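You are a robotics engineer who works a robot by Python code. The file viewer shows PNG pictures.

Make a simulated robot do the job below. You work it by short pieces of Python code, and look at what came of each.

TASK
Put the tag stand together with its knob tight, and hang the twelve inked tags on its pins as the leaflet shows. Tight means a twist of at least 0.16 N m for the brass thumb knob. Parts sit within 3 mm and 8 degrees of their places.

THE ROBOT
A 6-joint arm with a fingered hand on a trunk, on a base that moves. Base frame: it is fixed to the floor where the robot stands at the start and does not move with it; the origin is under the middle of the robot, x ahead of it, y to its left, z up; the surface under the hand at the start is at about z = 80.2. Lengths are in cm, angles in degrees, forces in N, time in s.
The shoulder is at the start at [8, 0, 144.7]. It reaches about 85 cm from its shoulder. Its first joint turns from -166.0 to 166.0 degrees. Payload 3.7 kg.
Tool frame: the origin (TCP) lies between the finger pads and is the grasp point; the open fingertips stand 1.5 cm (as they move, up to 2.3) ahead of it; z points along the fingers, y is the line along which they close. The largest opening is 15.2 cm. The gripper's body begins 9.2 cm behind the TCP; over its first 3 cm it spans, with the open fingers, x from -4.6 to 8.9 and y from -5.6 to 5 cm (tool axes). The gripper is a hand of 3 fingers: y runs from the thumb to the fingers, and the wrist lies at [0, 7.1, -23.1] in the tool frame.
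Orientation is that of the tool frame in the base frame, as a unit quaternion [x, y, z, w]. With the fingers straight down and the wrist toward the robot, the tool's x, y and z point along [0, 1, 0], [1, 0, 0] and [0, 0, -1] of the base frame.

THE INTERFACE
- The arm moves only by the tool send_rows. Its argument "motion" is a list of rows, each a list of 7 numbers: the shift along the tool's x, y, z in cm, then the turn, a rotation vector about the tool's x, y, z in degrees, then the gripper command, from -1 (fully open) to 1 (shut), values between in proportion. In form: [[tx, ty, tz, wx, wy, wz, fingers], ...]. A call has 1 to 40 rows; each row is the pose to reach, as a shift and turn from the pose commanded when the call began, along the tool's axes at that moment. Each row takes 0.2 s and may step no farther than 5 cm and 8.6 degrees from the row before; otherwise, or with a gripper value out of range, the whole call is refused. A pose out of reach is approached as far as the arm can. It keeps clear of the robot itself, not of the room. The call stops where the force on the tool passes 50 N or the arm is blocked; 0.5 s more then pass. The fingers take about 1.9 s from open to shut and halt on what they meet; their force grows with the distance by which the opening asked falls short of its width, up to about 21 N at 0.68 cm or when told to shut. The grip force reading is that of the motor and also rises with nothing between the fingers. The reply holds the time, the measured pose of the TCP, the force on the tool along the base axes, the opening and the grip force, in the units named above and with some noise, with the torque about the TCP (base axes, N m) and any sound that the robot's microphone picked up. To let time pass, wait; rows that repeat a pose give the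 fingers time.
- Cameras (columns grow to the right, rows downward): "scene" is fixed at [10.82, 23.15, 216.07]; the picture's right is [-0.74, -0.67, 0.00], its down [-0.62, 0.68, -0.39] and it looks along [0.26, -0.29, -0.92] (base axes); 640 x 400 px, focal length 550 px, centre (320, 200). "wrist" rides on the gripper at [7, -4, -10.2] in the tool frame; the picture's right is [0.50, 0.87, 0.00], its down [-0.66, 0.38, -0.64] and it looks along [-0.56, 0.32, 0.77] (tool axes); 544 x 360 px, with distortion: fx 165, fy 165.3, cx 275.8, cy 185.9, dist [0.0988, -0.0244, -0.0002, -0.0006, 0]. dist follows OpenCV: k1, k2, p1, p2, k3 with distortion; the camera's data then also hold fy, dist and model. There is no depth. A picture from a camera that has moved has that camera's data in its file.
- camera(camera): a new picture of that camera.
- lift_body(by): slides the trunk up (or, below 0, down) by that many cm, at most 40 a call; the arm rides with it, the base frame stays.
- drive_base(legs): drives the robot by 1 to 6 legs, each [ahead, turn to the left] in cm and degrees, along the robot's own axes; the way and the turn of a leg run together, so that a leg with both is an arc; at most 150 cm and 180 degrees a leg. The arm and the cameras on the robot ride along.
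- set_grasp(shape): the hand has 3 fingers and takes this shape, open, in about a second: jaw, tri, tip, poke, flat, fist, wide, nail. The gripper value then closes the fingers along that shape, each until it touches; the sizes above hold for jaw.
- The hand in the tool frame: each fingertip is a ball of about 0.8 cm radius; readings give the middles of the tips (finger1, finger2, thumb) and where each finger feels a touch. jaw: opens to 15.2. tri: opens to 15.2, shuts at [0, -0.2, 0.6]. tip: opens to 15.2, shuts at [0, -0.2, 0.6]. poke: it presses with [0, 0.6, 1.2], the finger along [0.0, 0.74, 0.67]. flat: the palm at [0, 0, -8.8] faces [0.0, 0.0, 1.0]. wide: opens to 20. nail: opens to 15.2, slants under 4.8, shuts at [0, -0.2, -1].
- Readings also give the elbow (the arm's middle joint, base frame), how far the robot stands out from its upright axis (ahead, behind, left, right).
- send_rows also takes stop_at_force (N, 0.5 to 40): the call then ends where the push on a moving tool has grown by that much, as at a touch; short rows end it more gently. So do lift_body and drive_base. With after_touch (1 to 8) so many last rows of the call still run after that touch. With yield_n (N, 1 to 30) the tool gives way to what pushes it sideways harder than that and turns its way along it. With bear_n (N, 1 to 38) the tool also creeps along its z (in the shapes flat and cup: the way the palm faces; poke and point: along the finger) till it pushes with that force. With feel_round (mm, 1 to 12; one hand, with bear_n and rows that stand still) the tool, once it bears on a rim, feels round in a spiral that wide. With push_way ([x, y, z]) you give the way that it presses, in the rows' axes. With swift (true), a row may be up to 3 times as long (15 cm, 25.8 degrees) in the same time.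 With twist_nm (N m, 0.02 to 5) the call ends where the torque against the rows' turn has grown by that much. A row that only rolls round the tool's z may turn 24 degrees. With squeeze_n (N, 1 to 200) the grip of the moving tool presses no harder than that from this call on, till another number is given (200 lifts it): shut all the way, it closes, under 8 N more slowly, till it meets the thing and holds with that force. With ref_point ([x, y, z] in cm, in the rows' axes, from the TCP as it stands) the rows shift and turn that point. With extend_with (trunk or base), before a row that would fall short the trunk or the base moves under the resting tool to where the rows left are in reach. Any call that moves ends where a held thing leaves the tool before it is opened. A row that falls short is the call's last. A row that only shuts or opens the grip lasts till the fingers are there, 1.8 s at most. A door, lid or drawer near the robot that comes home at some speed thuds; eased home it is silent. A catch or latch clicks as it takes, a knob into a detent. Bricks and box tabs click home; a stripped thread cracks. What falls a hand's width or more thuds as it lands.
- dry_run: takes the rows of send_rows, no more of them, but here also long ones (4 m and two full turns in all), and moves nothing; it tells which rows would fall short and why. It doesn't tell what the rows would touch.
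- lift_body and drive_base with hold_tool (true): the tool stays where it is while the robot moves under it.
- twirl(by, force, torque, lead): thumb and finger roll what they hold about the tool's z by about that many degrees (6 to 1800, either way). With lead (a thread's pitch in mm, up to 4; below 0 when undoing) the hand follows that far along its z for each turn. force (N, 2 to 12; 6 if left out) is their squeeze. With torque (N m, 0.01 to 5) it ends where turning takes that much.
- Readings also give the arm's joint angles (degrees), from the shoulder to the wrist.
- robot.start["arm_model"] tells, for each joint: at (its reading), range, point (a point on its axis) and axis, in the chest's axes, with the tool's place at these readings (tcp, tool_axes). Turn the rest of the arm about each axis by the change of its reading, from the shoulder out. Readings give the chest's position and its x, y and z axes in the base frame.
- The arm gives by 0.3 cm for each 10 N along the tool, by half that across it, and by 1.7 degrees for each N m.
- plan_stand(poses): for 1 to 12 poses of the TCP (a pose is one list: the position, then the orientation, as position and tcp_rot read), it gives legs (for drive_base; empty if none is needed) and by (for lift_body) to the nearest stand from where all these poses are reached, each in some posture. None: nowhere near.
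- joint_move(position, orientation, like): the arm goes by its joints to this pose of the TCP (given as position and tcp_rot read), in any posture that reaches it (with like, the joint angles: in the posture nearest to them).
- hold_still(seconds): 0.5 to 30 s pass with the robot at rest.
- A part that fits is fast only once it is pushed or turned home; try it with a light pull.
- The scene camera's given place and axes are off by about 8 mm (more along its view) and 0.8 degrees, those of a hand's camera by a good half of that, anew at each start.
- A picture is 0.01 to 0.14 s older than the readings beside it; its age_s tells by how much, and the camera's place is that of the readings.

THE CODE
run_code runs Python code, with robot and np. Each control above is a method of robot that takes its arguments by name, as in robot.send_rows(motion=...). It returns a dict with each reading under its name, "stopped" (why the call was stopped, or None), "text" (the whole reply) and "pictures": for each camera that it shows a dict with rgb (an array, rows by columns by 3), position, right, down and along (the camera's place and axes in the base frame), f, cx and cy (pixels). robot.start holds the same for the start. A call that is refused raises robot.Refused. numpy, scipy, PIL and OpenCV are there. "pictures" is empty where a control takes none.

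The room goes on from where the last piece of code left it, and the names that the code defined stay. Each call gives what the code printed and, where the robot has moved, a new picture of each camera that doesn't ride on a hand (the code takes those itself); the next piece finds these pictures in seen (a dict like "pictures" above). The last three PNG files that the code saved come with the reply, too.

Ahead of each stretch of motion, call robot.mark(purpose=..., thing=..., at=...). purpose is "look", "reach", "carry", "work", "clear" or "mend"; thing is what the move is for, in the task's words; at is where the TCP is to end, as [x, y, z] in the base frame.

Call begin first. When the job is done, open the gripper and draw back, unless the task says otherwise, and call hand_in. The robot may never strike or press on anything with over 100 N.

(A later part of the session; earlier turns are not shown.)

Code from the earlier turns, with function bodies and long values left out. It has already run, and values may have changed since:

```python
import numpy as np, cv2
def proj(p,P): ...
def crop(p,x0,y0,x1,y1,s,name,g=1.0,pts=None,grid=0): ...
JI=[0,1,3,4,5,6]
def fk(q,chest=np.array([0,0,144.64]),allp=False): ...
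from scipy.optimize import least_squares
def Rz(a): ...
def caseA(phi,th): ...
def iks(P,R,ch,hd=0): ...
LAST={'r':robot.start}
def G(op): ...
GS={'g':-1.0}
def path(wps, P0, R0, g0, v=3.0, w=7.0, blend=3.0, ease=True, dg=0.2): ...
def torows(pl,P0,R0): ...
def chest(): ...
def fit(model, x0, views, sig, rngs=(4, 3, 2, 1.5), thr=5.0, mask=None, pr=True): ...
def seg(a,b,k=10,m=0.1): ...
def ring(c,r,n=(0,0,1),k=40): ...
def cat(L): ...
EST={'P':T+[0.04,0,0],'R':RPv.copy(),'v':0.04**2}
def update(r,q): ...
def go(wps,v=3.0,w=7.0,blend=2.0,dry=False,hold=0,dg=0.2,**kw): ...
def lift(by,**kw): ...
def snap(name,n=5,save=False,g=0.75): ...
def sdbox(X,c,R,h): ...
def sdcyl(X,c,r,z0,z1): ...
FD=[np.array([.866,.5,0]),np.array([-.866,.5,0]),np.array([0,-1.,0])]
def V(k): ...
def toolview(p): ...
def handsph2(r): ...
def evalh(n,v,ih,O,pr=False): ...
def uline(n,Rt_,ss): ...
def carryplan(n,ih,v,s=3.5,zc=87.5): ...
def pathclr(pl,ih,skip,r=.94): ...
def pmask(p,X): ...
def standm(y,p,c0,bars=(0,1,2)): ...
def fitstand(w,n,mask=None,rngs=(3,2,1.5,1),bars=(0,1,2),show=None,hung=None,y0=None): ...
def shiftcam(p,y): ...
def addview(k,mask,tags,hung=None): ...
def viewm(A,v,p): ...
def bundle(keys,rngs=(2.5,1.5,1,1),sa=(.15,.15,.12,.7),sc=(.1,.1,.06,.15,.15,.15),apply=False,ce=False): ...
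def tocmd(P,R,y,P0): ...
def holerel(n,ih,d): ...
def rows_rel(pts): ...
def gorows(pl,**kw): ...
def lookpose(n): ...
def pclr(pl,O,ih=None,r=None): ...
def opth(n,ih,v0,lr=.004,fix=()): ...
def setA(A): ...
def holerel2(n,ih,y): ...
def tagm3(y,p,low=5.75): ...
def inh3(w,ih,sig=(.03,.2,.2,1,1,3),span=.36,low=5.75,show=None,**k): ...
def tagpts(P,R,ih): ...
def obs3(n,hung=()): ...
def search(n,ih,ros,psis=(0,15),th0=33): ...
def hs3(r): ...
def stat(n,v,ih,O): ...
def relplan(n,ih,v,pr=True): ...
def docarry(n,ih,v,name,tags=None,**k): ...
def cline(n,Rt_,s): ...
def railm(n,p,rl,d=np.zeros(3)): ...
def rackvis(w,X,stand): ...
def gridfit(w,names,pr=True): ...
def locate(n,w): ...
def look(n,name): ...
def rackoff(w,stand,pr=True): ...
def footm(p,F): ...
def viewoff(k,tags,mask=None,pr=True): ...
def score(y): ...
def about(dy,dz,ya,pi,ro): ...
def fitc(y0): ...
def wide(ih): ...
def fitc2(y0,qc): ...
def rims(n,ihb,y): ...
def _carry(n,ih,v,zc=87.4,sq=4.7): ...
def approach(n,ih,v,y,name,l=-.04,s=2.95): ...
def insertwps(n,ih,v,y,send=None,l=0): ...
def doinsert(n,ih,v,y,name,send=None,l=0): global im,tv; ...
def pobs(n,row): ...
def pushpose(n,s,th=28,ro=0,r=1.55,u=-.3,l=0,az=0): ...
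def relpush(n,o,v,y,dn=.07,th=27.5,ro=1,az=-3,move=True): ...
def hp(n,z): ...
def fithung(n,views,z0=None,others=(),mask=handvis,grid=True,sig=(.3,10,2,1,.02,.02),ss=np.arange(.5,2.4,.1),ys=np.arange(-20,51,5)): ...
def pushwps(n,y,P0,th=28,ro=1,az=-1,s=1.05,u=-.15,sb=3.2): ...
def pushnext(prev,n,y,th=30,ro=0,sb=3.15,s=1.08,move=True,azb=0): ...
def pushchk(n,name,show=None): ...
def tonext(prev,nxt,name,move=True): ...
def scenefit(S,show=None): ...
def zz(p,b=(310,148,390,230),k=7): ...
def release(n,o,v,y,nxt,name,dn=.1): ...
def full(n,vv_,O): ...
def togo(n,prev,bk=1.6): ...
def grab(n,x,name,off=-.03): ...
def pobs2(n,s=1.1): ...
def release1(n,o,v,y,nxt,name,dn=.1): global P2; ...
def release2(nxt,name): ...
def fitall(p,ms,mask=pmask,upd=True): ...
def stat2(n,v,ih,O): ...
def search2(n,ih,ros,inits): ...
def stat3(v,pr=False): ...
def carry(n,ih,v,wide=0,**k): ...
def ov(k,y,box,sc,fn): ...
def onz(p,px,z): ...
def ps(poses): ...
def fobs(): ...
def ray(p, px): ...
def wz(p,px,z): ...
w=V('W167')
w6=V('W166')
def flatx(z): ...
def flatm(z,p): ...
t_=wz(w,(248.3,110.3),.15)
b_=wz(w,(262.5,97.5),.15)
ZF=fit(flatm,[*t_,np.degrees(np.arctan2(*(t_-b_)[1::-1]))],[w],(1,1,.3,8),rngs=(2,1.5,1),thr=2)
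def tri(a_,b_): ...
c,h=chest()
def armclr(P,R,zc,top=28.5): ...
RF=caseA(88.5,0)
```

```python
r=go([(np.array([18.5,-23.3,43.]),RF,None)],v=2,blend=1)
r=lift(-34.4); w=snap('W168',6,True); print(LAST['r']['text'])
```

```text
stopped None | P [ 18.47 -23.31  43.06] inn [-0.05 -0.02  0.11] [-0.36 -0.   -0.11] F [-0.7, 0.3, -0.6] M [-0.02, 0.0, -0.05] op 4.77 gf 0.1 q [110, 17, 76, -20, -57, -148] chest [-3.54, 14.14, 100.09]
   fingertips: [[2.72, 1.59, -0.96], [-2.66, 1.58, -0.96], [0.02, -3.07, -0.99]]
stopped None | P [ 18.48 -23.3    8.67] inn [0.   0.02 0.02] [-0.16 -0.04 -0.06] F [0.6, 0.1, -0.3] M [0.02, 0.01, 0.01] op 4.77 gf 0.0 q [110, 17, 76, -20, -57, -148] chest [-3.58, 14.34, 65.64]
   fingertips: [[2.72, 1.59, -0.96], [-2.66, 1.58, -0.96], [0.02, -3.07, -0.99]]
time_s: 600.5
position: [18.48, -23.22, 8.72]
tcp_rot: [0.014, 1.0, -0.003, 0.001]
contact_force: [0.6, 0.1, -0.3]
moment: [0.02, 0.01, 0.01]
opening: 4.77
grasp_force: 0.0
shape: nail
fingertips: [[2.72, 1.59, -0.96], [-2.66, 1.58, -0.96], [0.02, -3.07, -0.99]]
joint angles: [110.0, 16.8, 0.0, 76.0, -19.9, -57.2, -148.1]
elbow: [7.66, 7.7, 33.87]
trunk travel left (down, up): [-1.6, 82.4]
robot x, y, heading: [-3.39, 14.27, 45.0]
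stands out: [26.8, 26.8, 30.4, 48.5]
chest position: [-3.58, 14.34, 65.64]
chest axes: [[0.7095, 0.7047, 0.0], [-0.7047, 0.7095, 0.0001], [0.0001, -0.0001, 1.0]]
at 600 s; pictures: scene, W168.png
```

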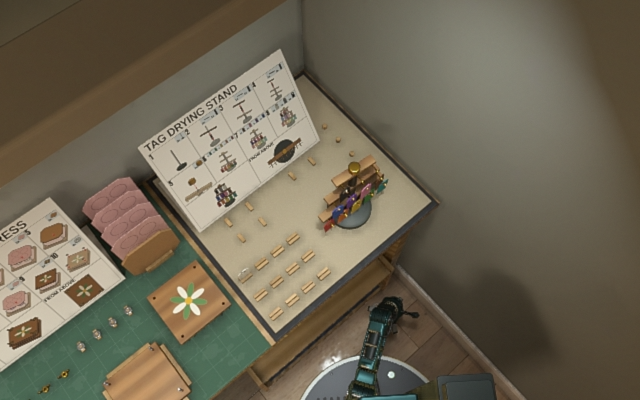

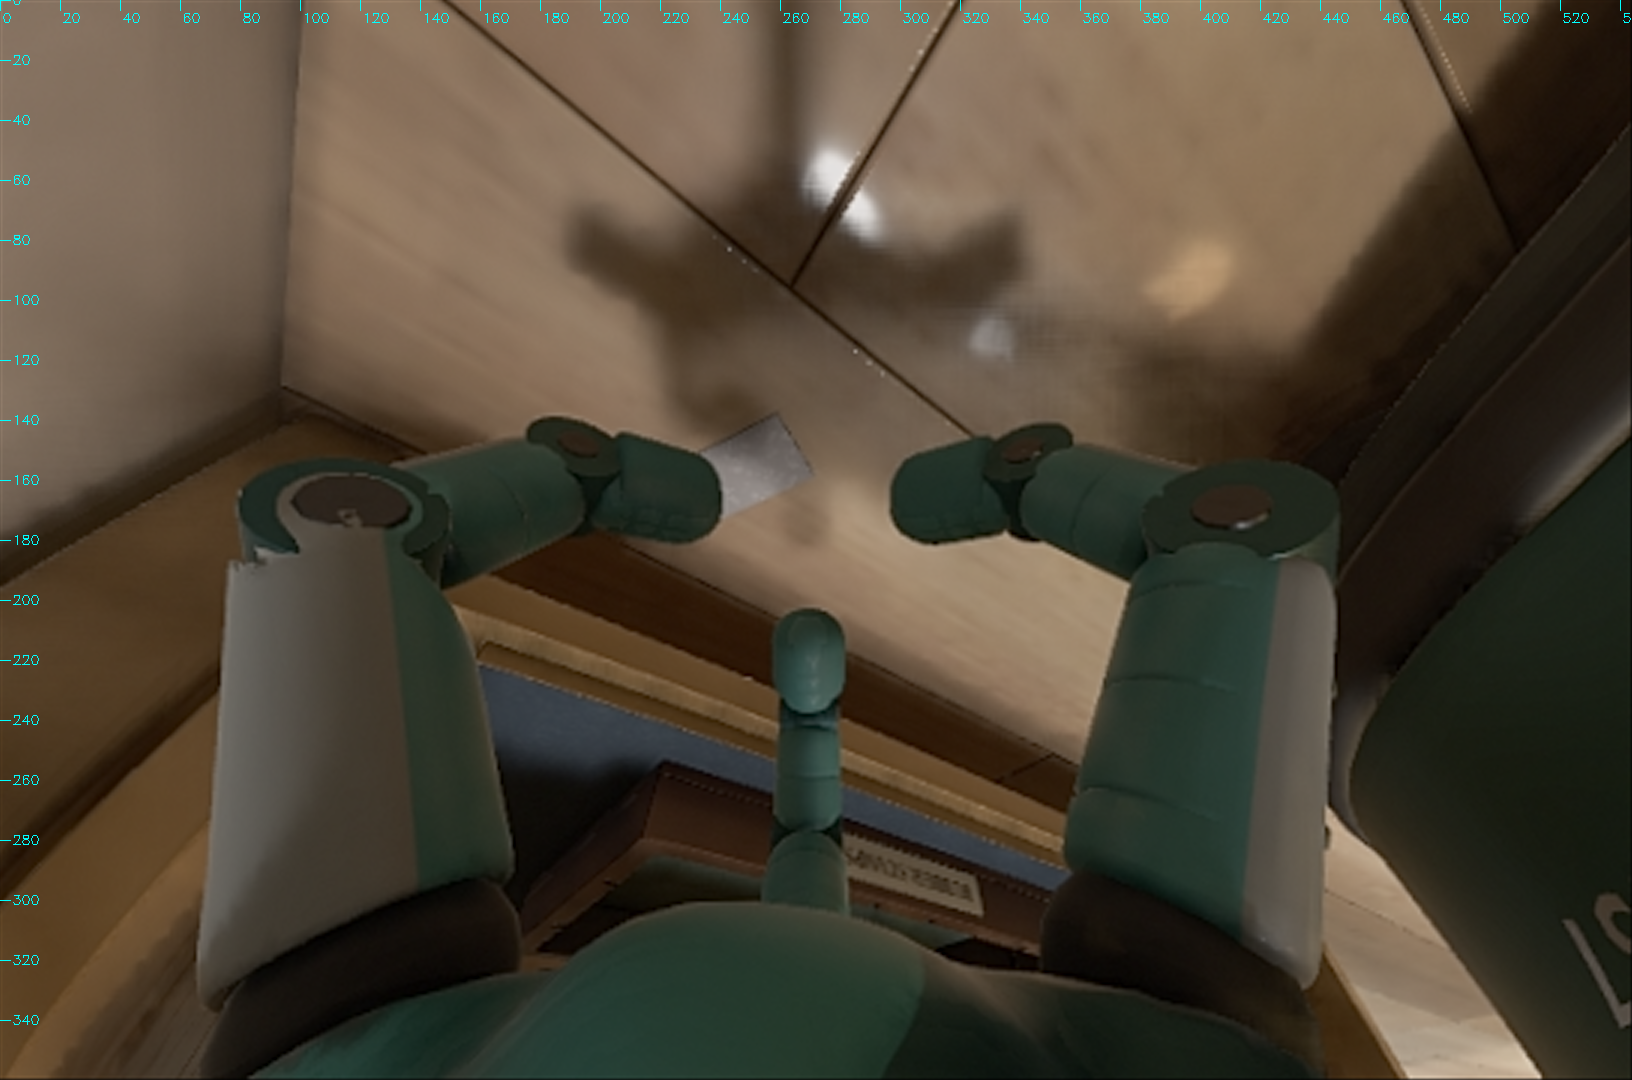

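```python
w8=V('W168'); w7=V('W167'); tvw=toolview(w8)
for nm,px,xo in[('distal joint',(193,148),.9),('mid joint',(116,166),1.1),('base joint',(120,340),1.3)]:
    r_=ray(tvw,px); P=tvw['position']+r_*(xo-tvw['position'][0])/r_[0]; print(nm,np.round(P,2))
mc=tri((w8,(160.5,221)),(w7,(228.5,123))); print('mat corner',np.round(mc,1)); print('box corner',np.round(tri((w8,(221,254)),(w7,(249.5,142.5))),1))
for z_ in(mc[2]-.3,mc[2]-2): print(z_,[np.round(wz(w8,px,z_),1) for px in[(165,208),(357,278)]],[np.round(wz(w7,px,z_),1) for px in[(228,113.5),(300,153.5)]])
print('floor joint',np.round(tri((w8,(264,95.5)),(w7,(259.7,73.5))),2))
def nailmask(p,X):
    q=proj(p,X); return ~(((q[:,0]<243)&(q[:,1]>140+(q[:,0]-205)*.2)&(q[:,1]<183))|((q[:,0]>294)&(q[:,1]>142)&(q[:,1]<183))|((q[:,0]>255)&(q[:,0]<284)&(q[:,1]>200)))
Z0=np.array([25.35,-26.2,.1,-31.3]); ZF=fit(flatm,Z0,[w8],(.5,.5,.05,3),rngs=(4,2,1.5,1),thr=2,mask=nailmask)
crop(w8,200,120,310,220,10,'c.png',g=.6,pts=flatm(ZF,w8)[0])
```

```text
distal joint [ 0.9  -5.27 -1.69]
mid joint [ 1.1  -6.79 -4.93]
base joint [ 1.3  -3.96 -9.52]
mat corner [ 27.8 -30.    8.8]
box corner [ 30.9 -23.2   9. ]
8.500929491186845 [array([ 26.1, -29.8,   8.5]), array([28.8, -3.3,  8.5])] [array([ 25.5, -30.7,   8.5]), array([28.8, -7.4,  8.5])]
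6.800929491186846 [array([ 28.5, -30.3,   6.8]), array([31.7,  0.5,  6.8])] [array([ 26.1, -30.9,   6.8]), array([29.6, -6.7,  6.8])]
floor joint [ 15.23 -25.72   0.81]
fit [ 25.372 -26.219   0.075 -34.466] n [27] med 0.1 inl 0.96
at 600 s; pictures: c.png
```

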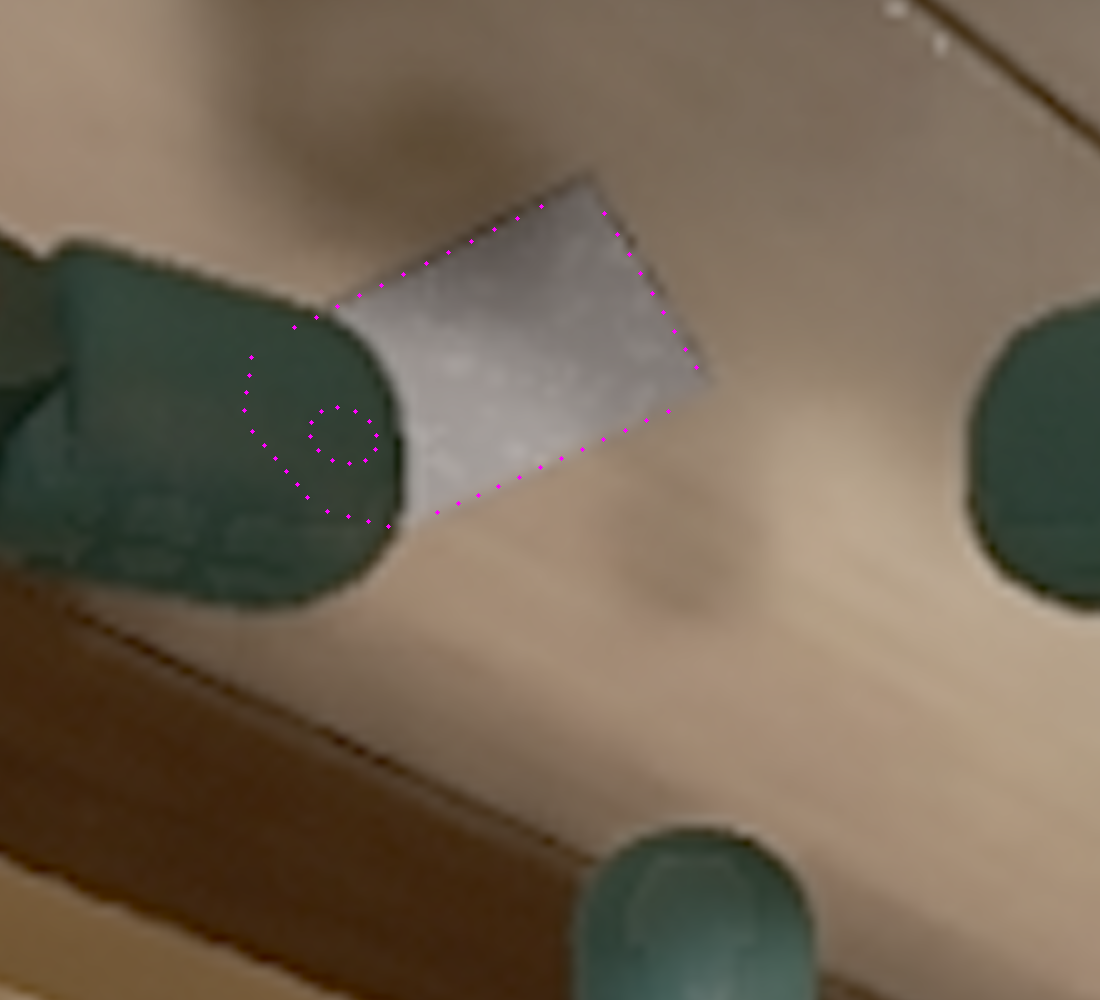

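```python
crop(w8,140,170,260,270,9,'c.png',g=.6,grid=10); crop(w7,215,95,300,165,12,'s.png',g=.6,grid=10)
print(np.round(w8['position'],2),np.round(w7['position'],2),np.round(w6['position'],2))
```

```text
[ 11.24 -26.68  19.02] [  7.54 -24.65  55.29] [  7.46 -24.65  91.25]
at 600 s; pictures: c.png, s.png
```

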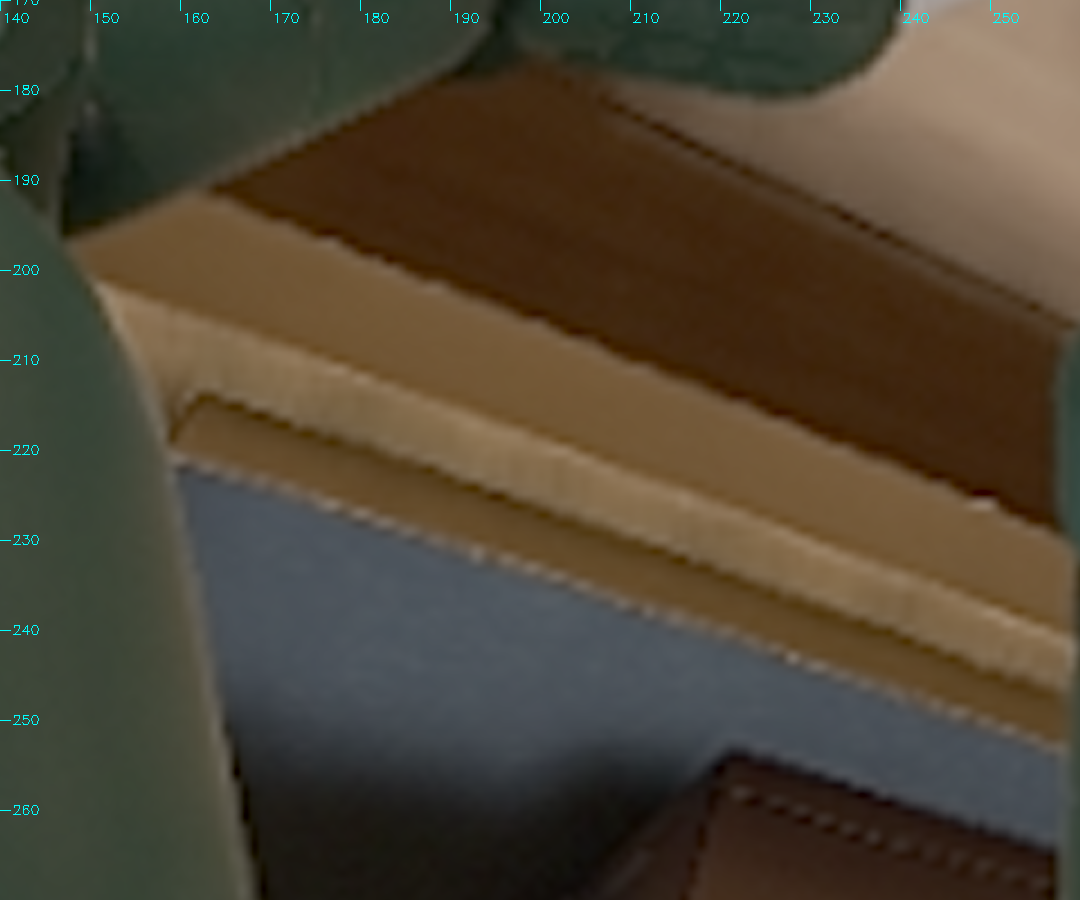

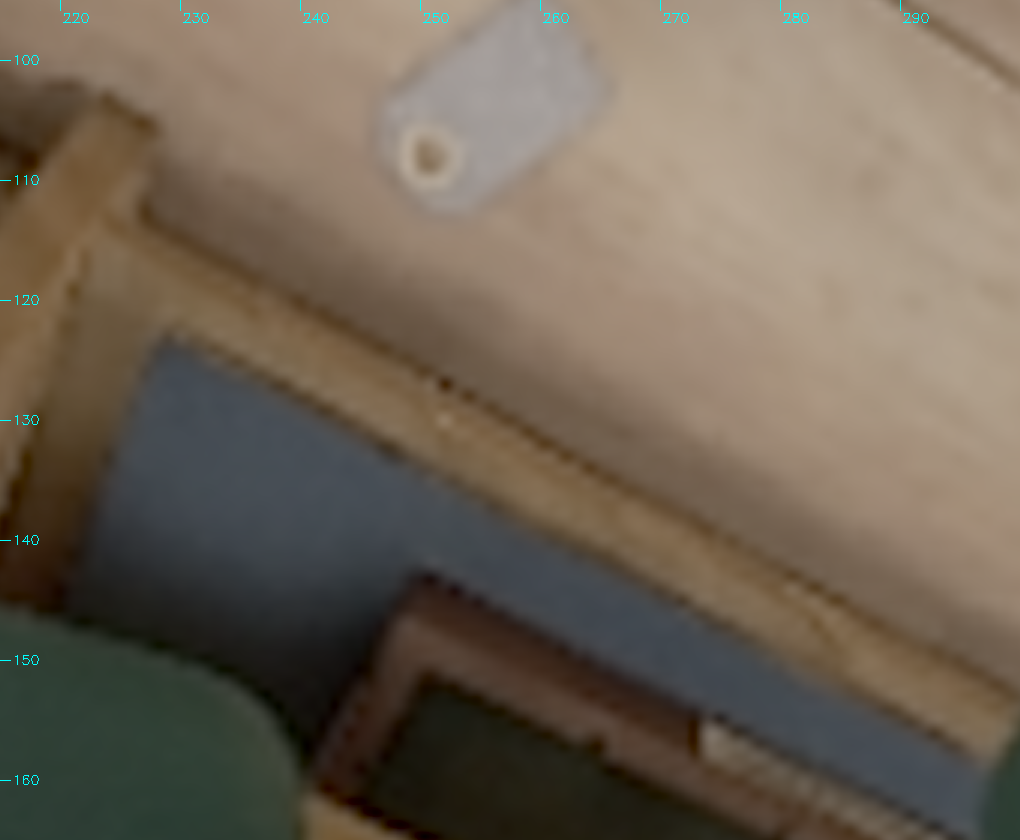

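```python
def line2(p,a_,b_,p2,c_,d_,ys=(-30,-24.6,-20)):
    n1=np.cross(ray(p,a_),ray(p,b_)); n2=np.cross(ray(p2,c_),ray(p2,d_))
    return np.round([np.linalg.solve(np.array([n1,n2,[0,1,0]]),[n1@p['position'],n2@p2['position'],yy]) for yy in ys],2)
print(line2(w8,(165,191.5),(258,230),w7,(227.5,113.7),(280,142.7)))
print('plinth',np.round([wz(w8,px,0) for px in[(208,181.5),(259,206)]],1))
print('top edge at same x',[np.round(wz(w8,(200,218.3),z_),1) for z_ in(7,7.5,8,8.5)],[np.round(wz(w8,(200,205.7),z_),1) for z_ in(5,5.5,6,6.5)])
print('panel foot',np.round(wz(w7,(228,105.6),0),1),np.round(wz(w7,(223.3,103),0),1))
```

```text
[[ 26.51 -30.     6.49]
 [ 27.2  -24.6    6.6 ]
 [ 27.79 -20.     6.69]]
plinth [[ 29.3 -27.9   0. ]
 [ 30.6 -19.2   0. ]]
top edge at same x [array([ 28.3, -26.8,   7. ]), array([ 27.6, -26.8,   7.5]), array([ 26.9, -26.8,   8. ]), array([ 26.2, -26.8,   8.5])] [array([ 28.8, -27.4,   5. ]), array([ 28.2, -27.4,   5.5]), array([ 27.5, -27.4,   6. ]), array([ 26.9, -27.4,   6.5])]
panel foot [ 26.5 -32.2   0. ] [ 26.3 -33.6   0. ]
at 600 s; pictures: none, as the robot has not moved
```

```python
RF=caseA(93,0)
def shelfclr(P,R):
    pts=[]
    for d in FD:
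        ch=np.array([d*3.1+[0,0,-.97],d*5.27+[0,0,-1.69],d*6.8+[0,0,-4.93],d*3.96+[0,0,-9.5]])
        for i,rr in enumerate((.9,1.1,1.25)): pts+=[np.r_[x,rr] for x in np.linspace(ch[i],ch[i+1],8)]
    H=handsph2(3); H=np.vstack([pts,H[H[:,4]>=3][:,:4]]); X=H[:,:3]@R.T+P; Q=Rz(-7.4); o=np.array([27.2,-24.6,0])
    O={'board':lambda X:sdbox(X,o+Q@[20,20,7.25],Q,[20,28,.8]),'tray':lambda X:sdbox(X,o+Q@[23,20,11],Q,[20,26,3]),'top':lambda X:sdbox(X,o+Q@[20,20,29],Q,[20,28,1]),'panel':lambda X:sdbox(X,np.array([26.4,-32.2,15])+Q@[20,-4,0],Q,[20,4,15])}
    return {k:round(float((f(X)-H[:,3]).min()),2) for k,f in O.items()}
def target(ZF,ins=.7,lat=.2):
    c_,Q=flatx(ZF); u=Q[:,2]; s=np.array([u[1],-u[0],0]); return c_-u*(5.75-ins)+s*lat
T=target(ZF); print(T)
for dx,hh in[(-1.8,4),(-1.3,2.2),(-.6,1.2),(0,.5),(0,0)]: print(dx,hh,shelfclr(np.r_[T[0]+dx,T[1],hh],RF),armclr(np.r_[T[0]+dx,T[1],hh],RF,65.6,25.3))
wps=[(np.r_[T[0]-2.0,T[1],4.5],RF,None),(np.r_[T[0]-1.3,T[1],2.2],RF,None)]
r=go(wps,v=[1.2,.8],blend=1,stop_at_force=4); w=snap('W169',6,True)
```

```text
[ 21.09501573 -23.52567176   0.07459688]
-1.8 4 {'board': 1.68, 'tray': 4.55, 'top': 4.9, 'panel': 5.76} ([110, 19, 62, -20, -45, -149], [8.3, 6.5, 34.6], 5.0)
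-1.3 2.2 {'board': 1.05, 'tray': 4.12, 'top': 4.77, 'panel': 5.28} ([109, 21, 55, -22, -40, -145], [8.8, 5.7, 35.1], 4.3)
-0.6 1.2 {'board': 0.39, 'tray': 3.72, 'top': 4.48, 'panel': 4.61} ([108, 23, 49, -25, -37, -141], [9.5, 4.9, 35.6], 4.3)
0 0.5 {'board': 0.12, 'tray': 3.48, 'top': 4.27, 'panel': 4.05} ([108, 25, 45, -27, -35, -138], [10.1, 4.2, 36.1], 4.4)
0 0 {'board': 0.33, 'tray': 3.7, 'top': 4.54, 'panel': 4.05} ([108, 26, 42, -29, -33, -137], [10.3, 3.9, 36.3], 4.4)
stopped None | P [ 19.39 -23.43   3.53] inn [-0.42  0.1   1.38] [ 0.31 -0.13 -0.3 ] F [-0.3, 0.4, 0.7] M [0.0, -0.03, 0.03] op 4.77 gf 0.0 q [110, 20, 60, -20, -44, -148] chest [-3.58, 14.33, 65.65]
   fingertips: [[2.72, 1.59, -0.96], [-2.66, 1.58, -0.96], [0.02, -3.07, -0.99]] | out of reach, approached as far as the arm can: row 6 (row 6: the arm would meet the robot's body; short by 0.4 cm and 0.0 degrees)
at 603 s; pictures: scene, W169.png
```

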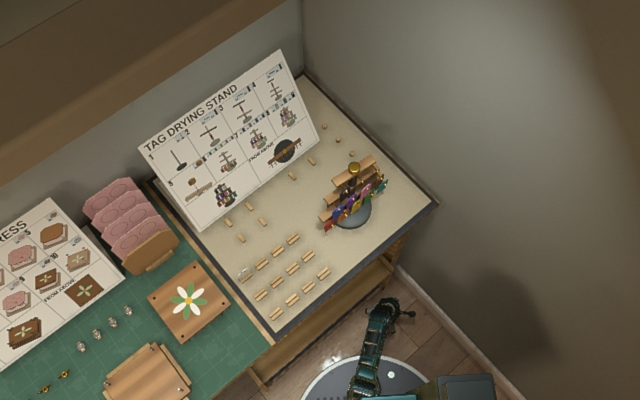

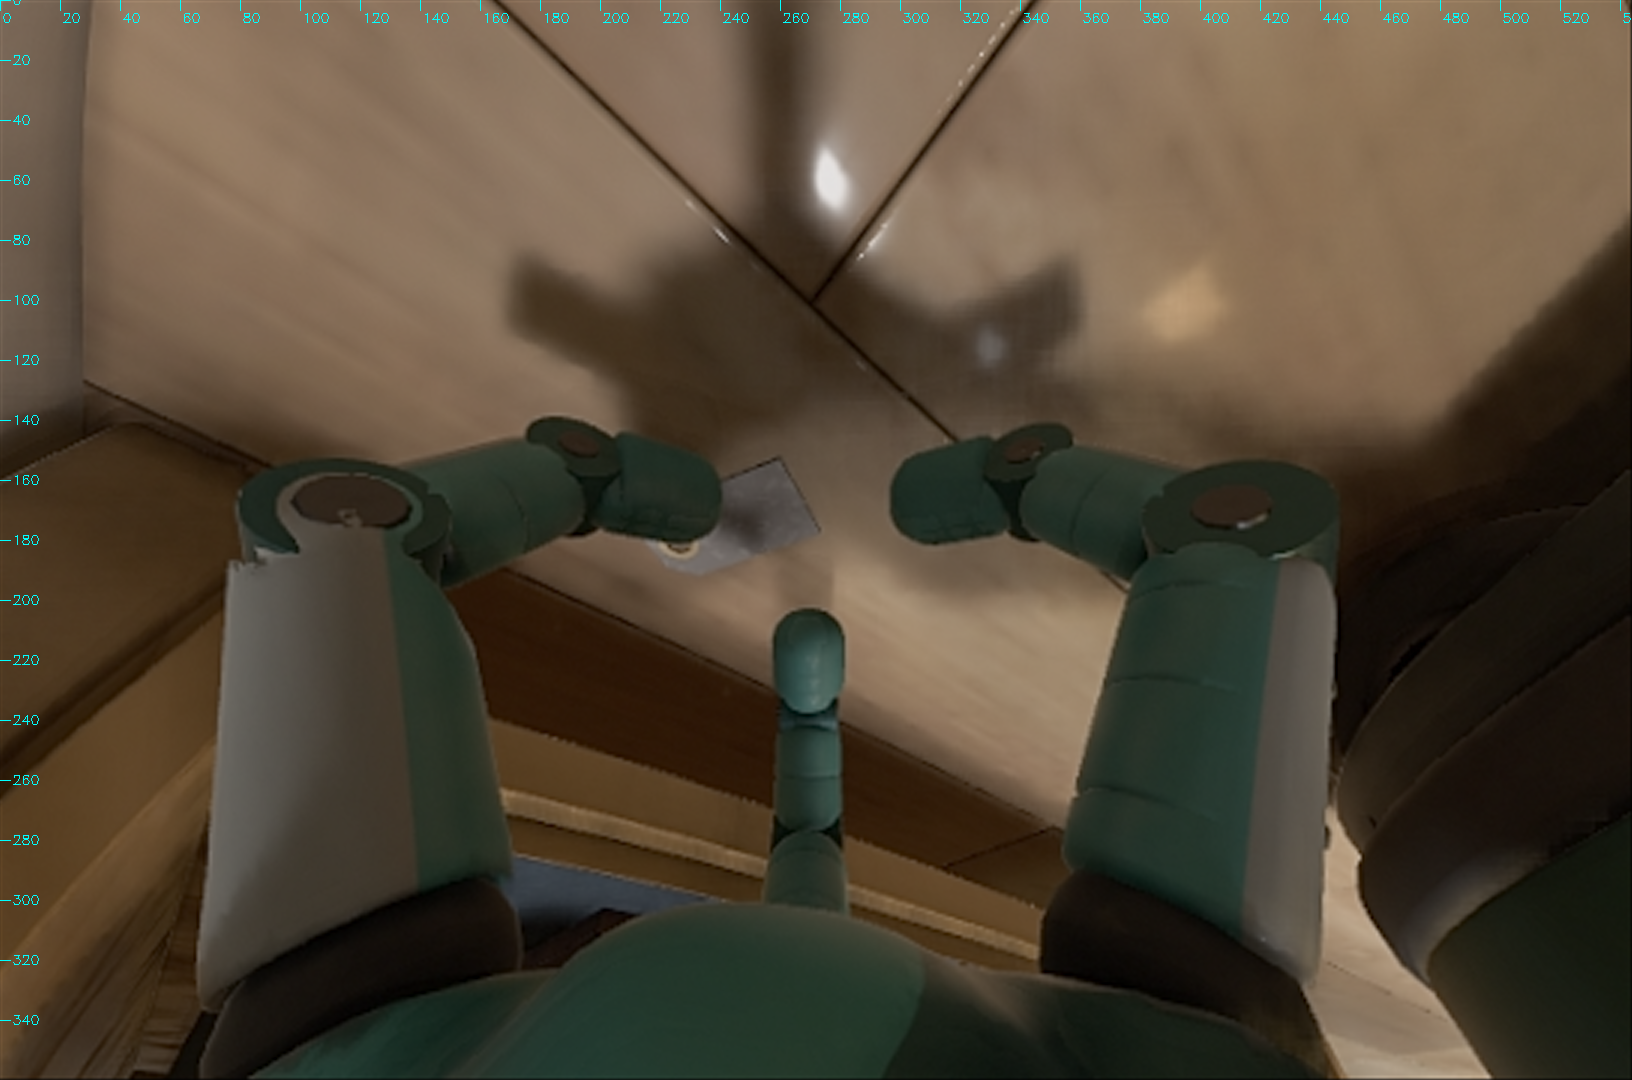

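```python
c,h=chest(); h0_=h; print('now',armclr(EST['P'],EST['R'],65.65,25.3),armclr(np.r_[19.5,-23.5,3.2],RF,65.65,25.3))
PTS=[np.r_[T[0]+dx,T[1],hh] for dx,hh in[(-1.7,3.5),(-1.3,2.2),(-.6,1.2),(0,.5),(0,-.4)]]
for dh in(0,-10,-20,-35):
    for zc in(66.5,67.5,68.5,70,72):
        h=h0_+dh; o_=[armclr(P,RF,zc,25.3) for P in PTS]
        if all(o_): print(dh,zc,[a_[2] for a_ in o_],o_[-1][0])
h=h0_
```

```text
now ([110, 20, 59, -20, -44, -148], [8.4, 6.3, 34.8], 4.9) ([110, 20, 58, -21, -43, -147], [8.5, 6.2, 34.9], 4.8)
0 66.5 [5.3, 4.9, 5.0, 5.2, 5.3] [108, 29, 32, -34, -28, -130]
0 67.5 [5.8, 5.6, 5.7, 6.2, 7.1] [108, 35, 17, -48, -21, -115]
-10 66.5 [5.0, 4.5, 4.5, 4.6, 4.6] [98, 24, 41, -30, -31, -135]
-10 67.5 [5.5, 5.1, 5.1, 5.4, 5.5] [98, 27, 34, -34, -27, -130]
-10 68.5 [5.9, 5.7, 5.9, 6.3, 6.8] [98, 31, 22, -44, -22, -119]
-20 66.5 [4.7, 4.2, 4.1, 4.1, 4.0] [88, 20, 47, -28, -33, -138]
-20 67.5 [5.2, 4.8, 4.7, 4.8, 4.7] [88, 22, 42, -31, -30, -134]
-20 68.5 [5.7, 5.4, 5.3, 5.5, 5.6] [88, 24, 35, -35, -26, -129]
-35 66.5 [4.4, 3.8, 3.6, 3.6, 3.4] [73, 16, 55, -26, -36, -139]
-35 67.5 [4.8, 4.3, 4.1, 4.2, 4.0] [73, 17, 51, -28, -34, -137]
-35 68.5 [5.3, 4.9, 4.7, 4.8, 4.7] [73, 18, 46, -31, -30, -134]
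-35 70 [6.0, 5.7, 5.7, 5.9, 5.9] [73, 22, 36, -38, -25, -126]
at 603 s; pictures: none, as the robot has not moved
```

```python
w9=V('W169'); ZF=fit(flatm,ZF,[w8,w9],(.5,.5,.4,3),rngs=(2,1.5,1),thr=2,mask=nailmask); T=target(ZF); print(T)
r=lift(1.4)
wps=[(np.r_[T[0]-1.4,T[1],T[2]+2.4],RF,None),(np.r_[T[0]-.7,T[1],T[2]+1.3],RF,None)]
pl=path(wps,EST['P'],EST['R'],GS['g'],[1,.6],7,1,True,.2); t=robot.dry_run(motion=torows(pl+[(np.r_[T[:2],.4],RF,GS['g']),(np.r_[T[:2],-.6],RF,GS['g'])],EST['P'],EST['R']))['text']; print(t)
if 'every row is in reach' in t:
    r=gorows(pl,stop_at_force=3); w=snap('W170',6); w0=V('W170'); ZF=fit(flatm,ZF,[w8,w9,w0],(.5,.5,.4,3),rngs=(2,1.5,1),thr=2,mask=nailmask); Z1=fit(flatm,ZF,[w0],(.5,.5,.02,3),rngs=(1.5,1),thr=2,mask=nailmask)
    crop(w0,200,130,320,240,9,'c.png',g=.6,pts=flatm(Z1,w0)[0])
```

```text
fit [ 25.456 -26.177  -0.086 -34.069] n [27, 36] med 0.15 inl 0.97
[ 21.16028434 -23.5136791   -0.08568722]
stopped None | P [ 19.36 -23.42   4.98] inn [-0.04  0.02  0.06] [ 0.1  -0.   -0.09] F [0.1, 0.5, 0.9] M [0.01, 0.03, -0.02] op 4.77 gf 0.0 q [110, 20, 61, -20, -45, -148] chest [-3.5, 14.22, 66.81]
   fingertips: [[2.72, 1.59, -0.96], [-2.66, 1.58, -0.96], [0.02, -3.07, -0.99]]
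every row is in reach
fingertips at the last pose, as now bent (base frame): [[18.4, -22.0, 0.4], [23.8, -21.7, 0.4], [21.3, -26.5, 0.4]]
stopped None | P [ 20.55 -23.57   1.15] inn [ 0.17 -0.1  -0.12] [0.08 0.16 0.11] F [0.3, 0.2, 0.0] M [0.05, -0.01, 0.0] op 4.77 gf 0.1 q [108, 26, 42, -28, -33, -138] chest [-3.61, 14.08, 66.84]
   fingertips: [[2.72, 1.59, -0.96], [-2.66, 1.58, -0.96], [0.02, -3.07, -0.99]]
fit [ 25.465 -26.146  -0.093 -33.831] n [27, 36, 48] med 0.18 inl 0.9
fit [ 25.44  -26.128  -0.077 -33.794] n [49] med 0.17 inl 0.82
at 606 s; pictures: scene, c.png
```

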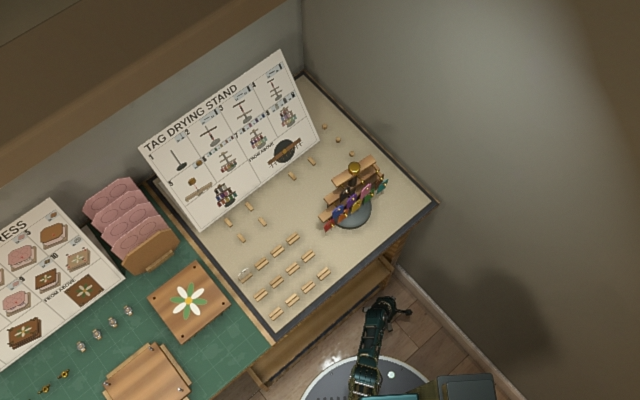

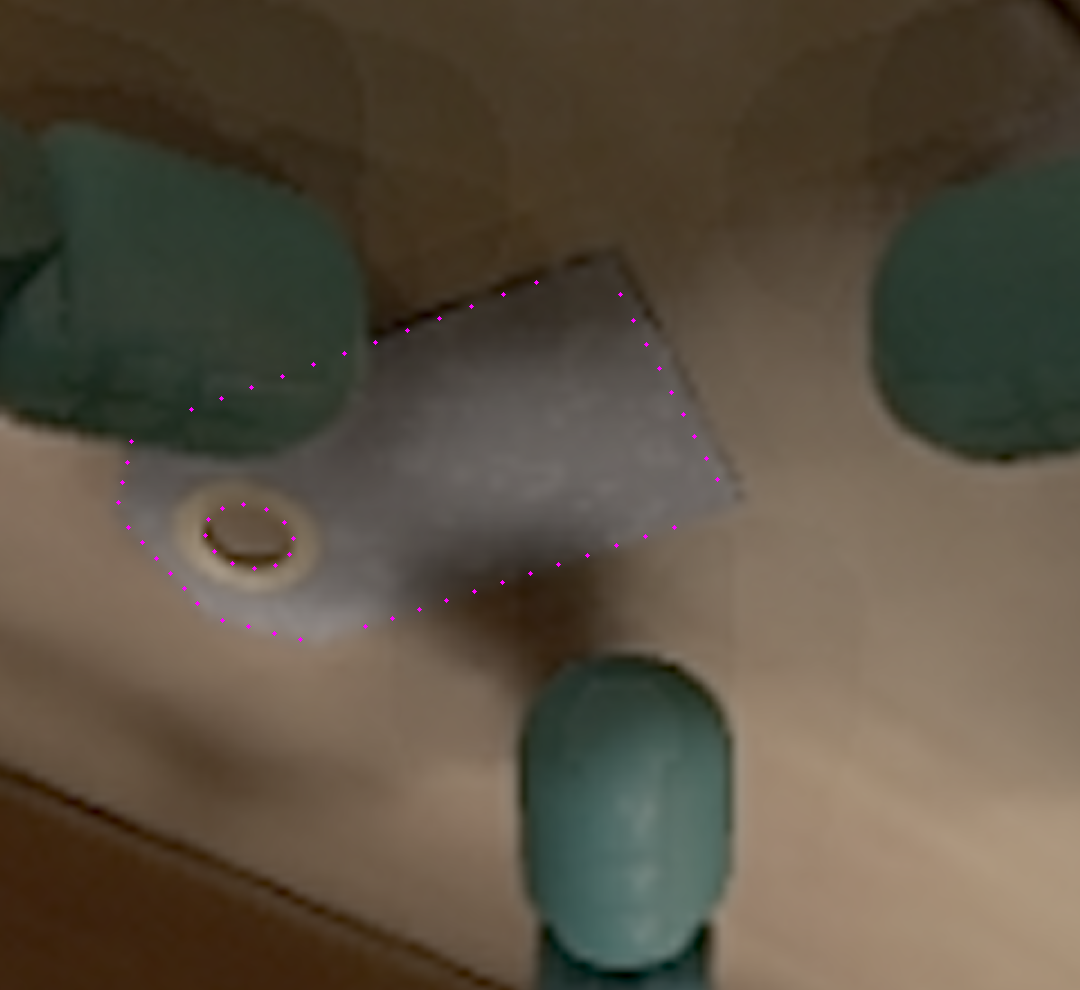

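```python
import inspect,time
p=snap('W171',6)
Z2=fit(flatm,Z1,[p],[.3,.3,.01,4],mask=nailmask)
print(Z1,Z2,target(Z1),target(Z2),EST['P'],FD)
crop(p,170,90,370,260,6,'a.png',g=.7)
```

```text
fit [ 25.433 -26.131  -0.072 -33.819] n [48] med 0.15 inl 0.75
[ 25.44039673 -26.12820843  -0.07653339 -33.79411255] [ 25.43311999 -26.13062704  -0.07210913 -33.81884236] [ 21.13239447 -23.48555512  -0.07653339] [ 21.12625875 -23.48611458  -0.07210913] [ 20.54616673 -23.56518282   1.15460652] [array([0.866, 0.5  , 0.   ]), array([-0.866,  0.5  ,  0.   ]), array([ 0., -1.,  0.])]
at 606 s; pictures: a.png
```

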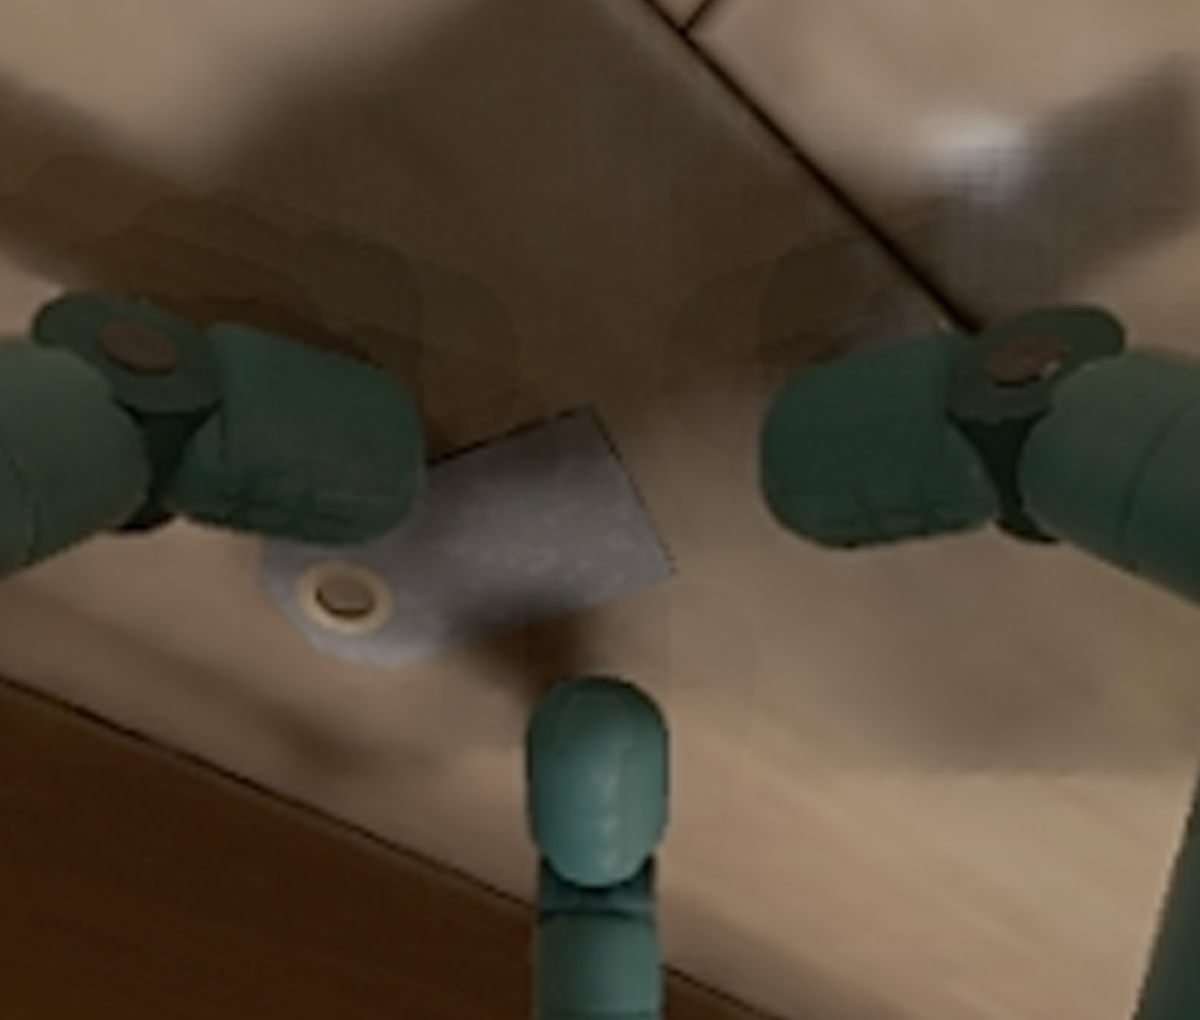

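```python
T=target(Z2); print(shelfclr(np.r_[T[:2],.2],RF),shelfclr(np.r_[T[:2],-.4],RF))
robot.mark(purpose='mend',thing='grey tag',at=[float(T[0]),float(T[1]),-0.2])
r=go([(np.r_[T[:2],.3],RF,None)],v=.6,blend=1,stop_at_force=3)
p=snap('W172',4); Z3=fit(flatm,Z2,[p],[.3,.3,.01,4],mask=nailmask); print(target(Z3))
crop(p,170,90,370,260,6,'a.png',g=.7)
```

```text
{'board': 0.21, 'tray': 3.59, 'top': 4.41, 'panel': 4.03} {'board': 0.47, 'tray': 3.84, 'top': 4.74, 'panel': 4.03}
stopped None | P [ 21.14 -23.45   0.29] inn [ 0.04  0.09 -0.03] [-0.02  0.12  0.2 ] F [-0.7, -0.1, 0.3] M [0.02, 0.01, 0.0] op 4.77 gf 0.0 q [107, 27, 36, -32, -30, -133] chest [-3.61, 14.08, 66.84]
   fingertips: [[2.72, 1.59, -0.96], [-2.66, 1.58, -0.96], [0.02, -3.07, -0.99]]
fit [ 25.444 -26.139  -0.066 -33.667] n [50] med 0.4 inl 0.54
[ 21.13054564 -23.50601749  -0.06562347]
at 607 s; pictures: scene, a.png
```

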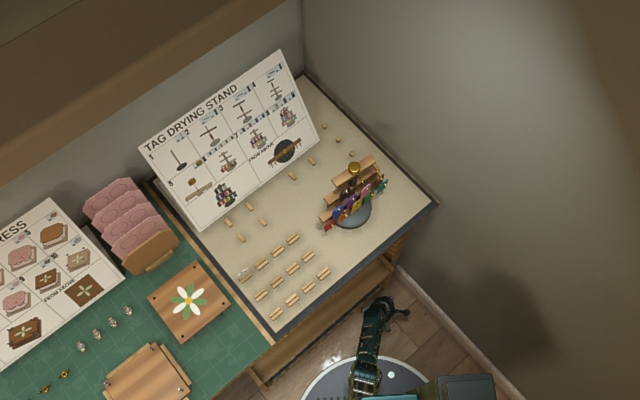

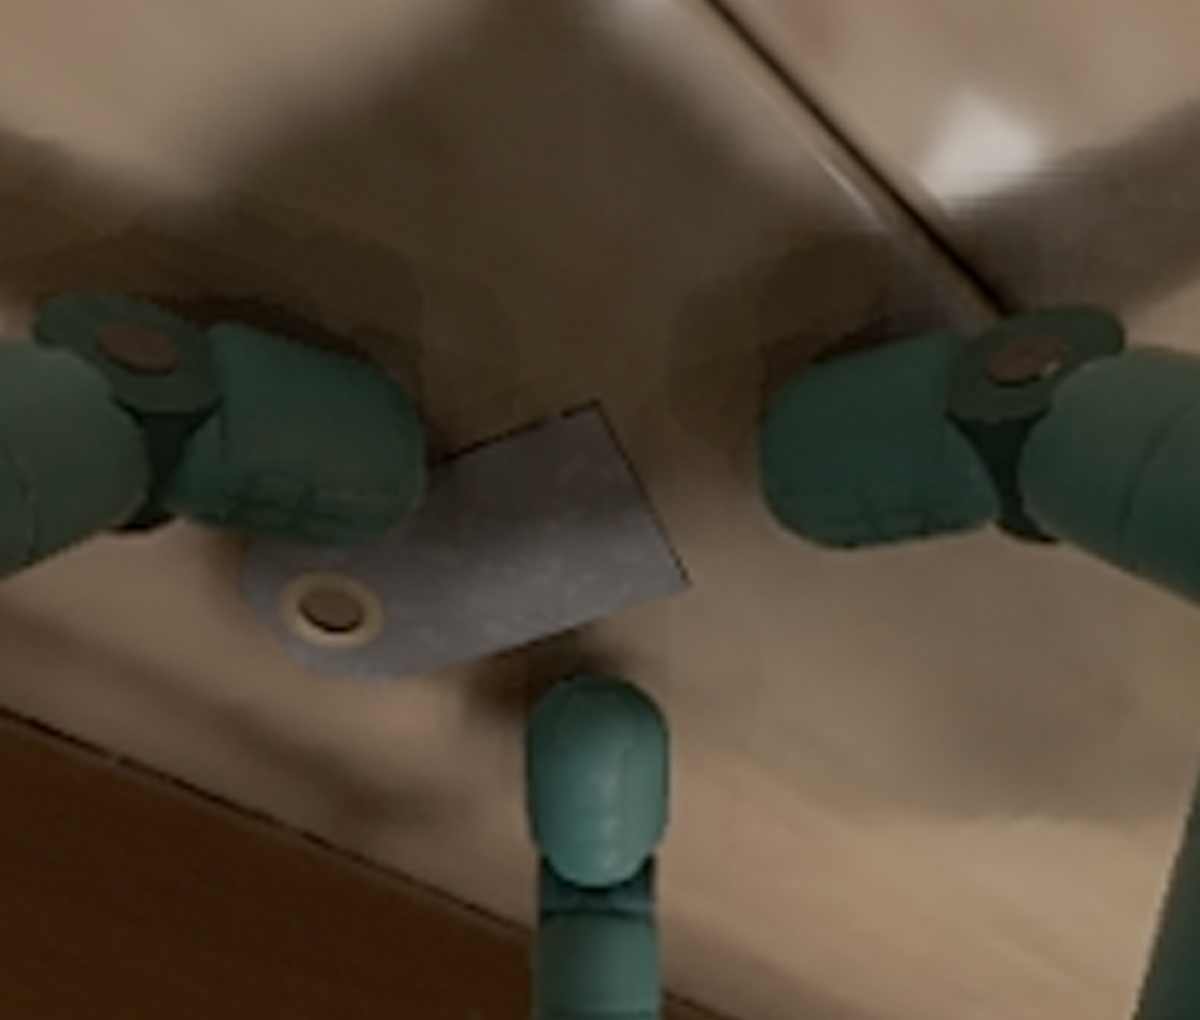

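```python
r=go([(None,None,None)],blend=0,hold=5,bear_n=3)
p=snap('W173',4); Z3=fit(flatm,Z2,[p],[.3,.3,.3,4],mask=nailmask); print(target(Z3))
crop(p,170,90,370,260,6,'a.png',g=.7)
```

```text
stopped None | P [ 21.2  -23.48  -0.2 ] inn [ 0.06 -0.02 -0.49] [0.02 0.1  0.12] F [-0.6, 1.7, 4.6] M [0.03, 0.02, 0.03] op 4.77 gf 0.1 q [107, 30, 30, -35, -27, -129] chest [-3.63, 14.1, 66.84]
   mean force: [-0.47, 0.49, 2.27] | fingertips: [[2.72, 1.59, -0.96], [-2.72, 1.5, -1.03], [0.02, -3.07, -0.99]] | touch: [[2.26, 1.39, -0.18], [-2.2, 1.33, -0.29], [0.03, -3.0, -0.19]]
fit [ 25.253 -26.193   0.251 -34.273] n [49] med 0.1 inl 0.98
[ 20.96721645 -23.51398379   0.25059743]
at 609 s; pictures: scene, a.png
```

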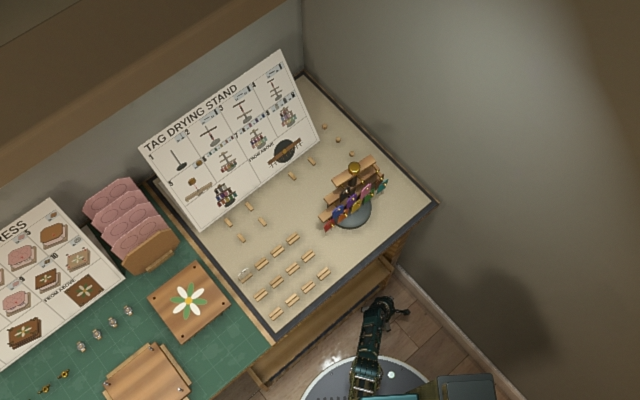

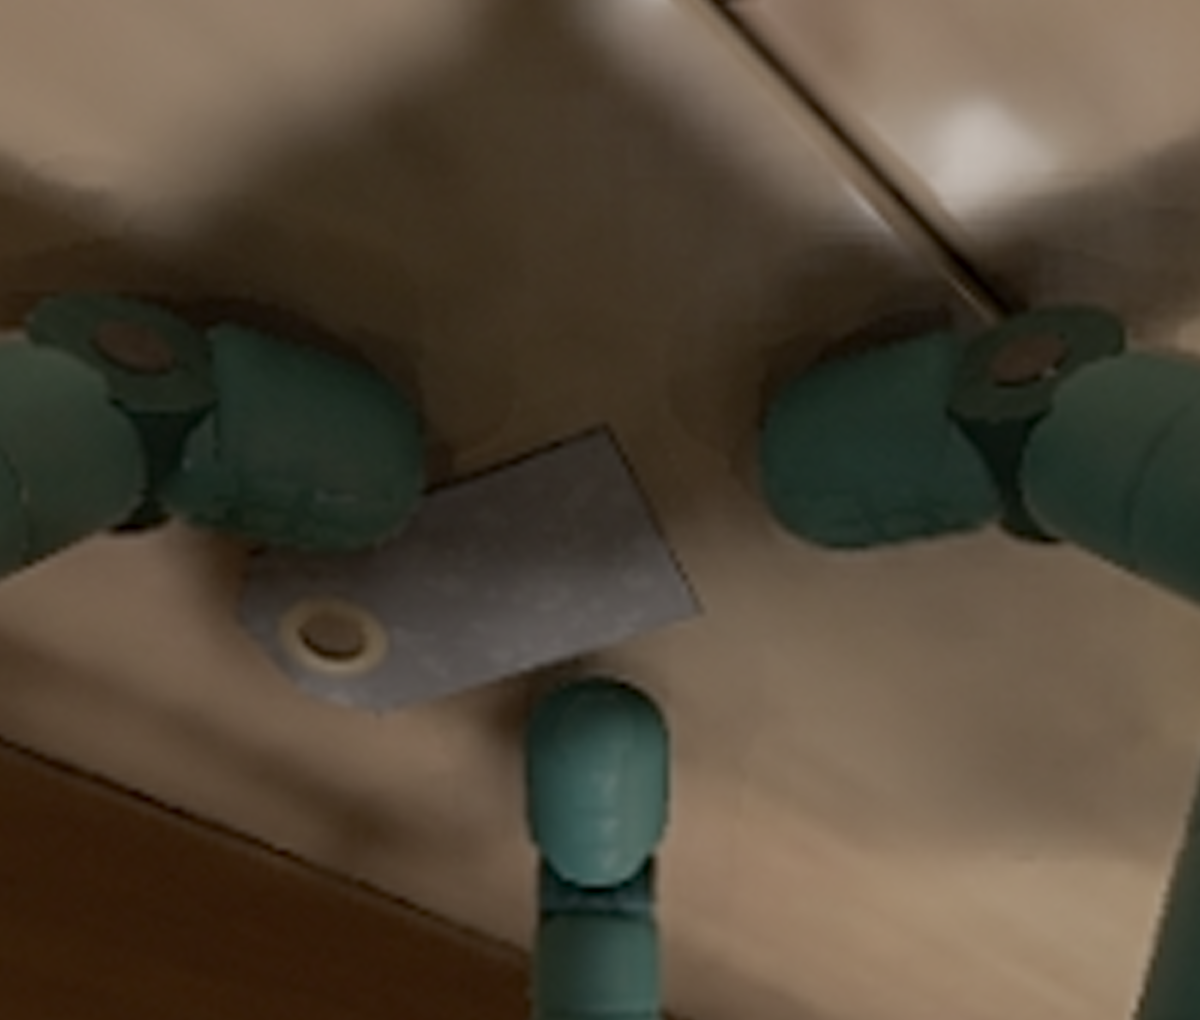

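```python
r=robot.send_rows(motion=[[0,0,0,0,0,0,1.0]]*3,squeeze_n=5,bear_n=3); GS['g']=1.0; update(r,1.0)
p=snap('W174',4)
crop(p,170,90,370,260,6,'a.png',g=.7)
```

```text
stopped None | P [ 21.17 -23.44  -0.21] inn [-0.03  0.04 -0.01] [ 0.01  0.04 -0.05] F [-0.4, -0.2, 1.8] M [-0.01, -0.01, 0.04] op 3.34 gf 0.1 q [108, 29, 32, -35, -28, -130] chest [-3.62, 14.08, 66.84]
   mean force: [-0.12, 0.7, 3.15] | fingertips: [[1.77, 1.01, -1.04], [-2.23, 1.29, -1.02], [0.0, -2.78, -0.95]] | touch: [[1.64, 0.98, -0.25], -, [-0.03, -2.79, -0.23]]
at 610 s; pictures: scene, a.png
```

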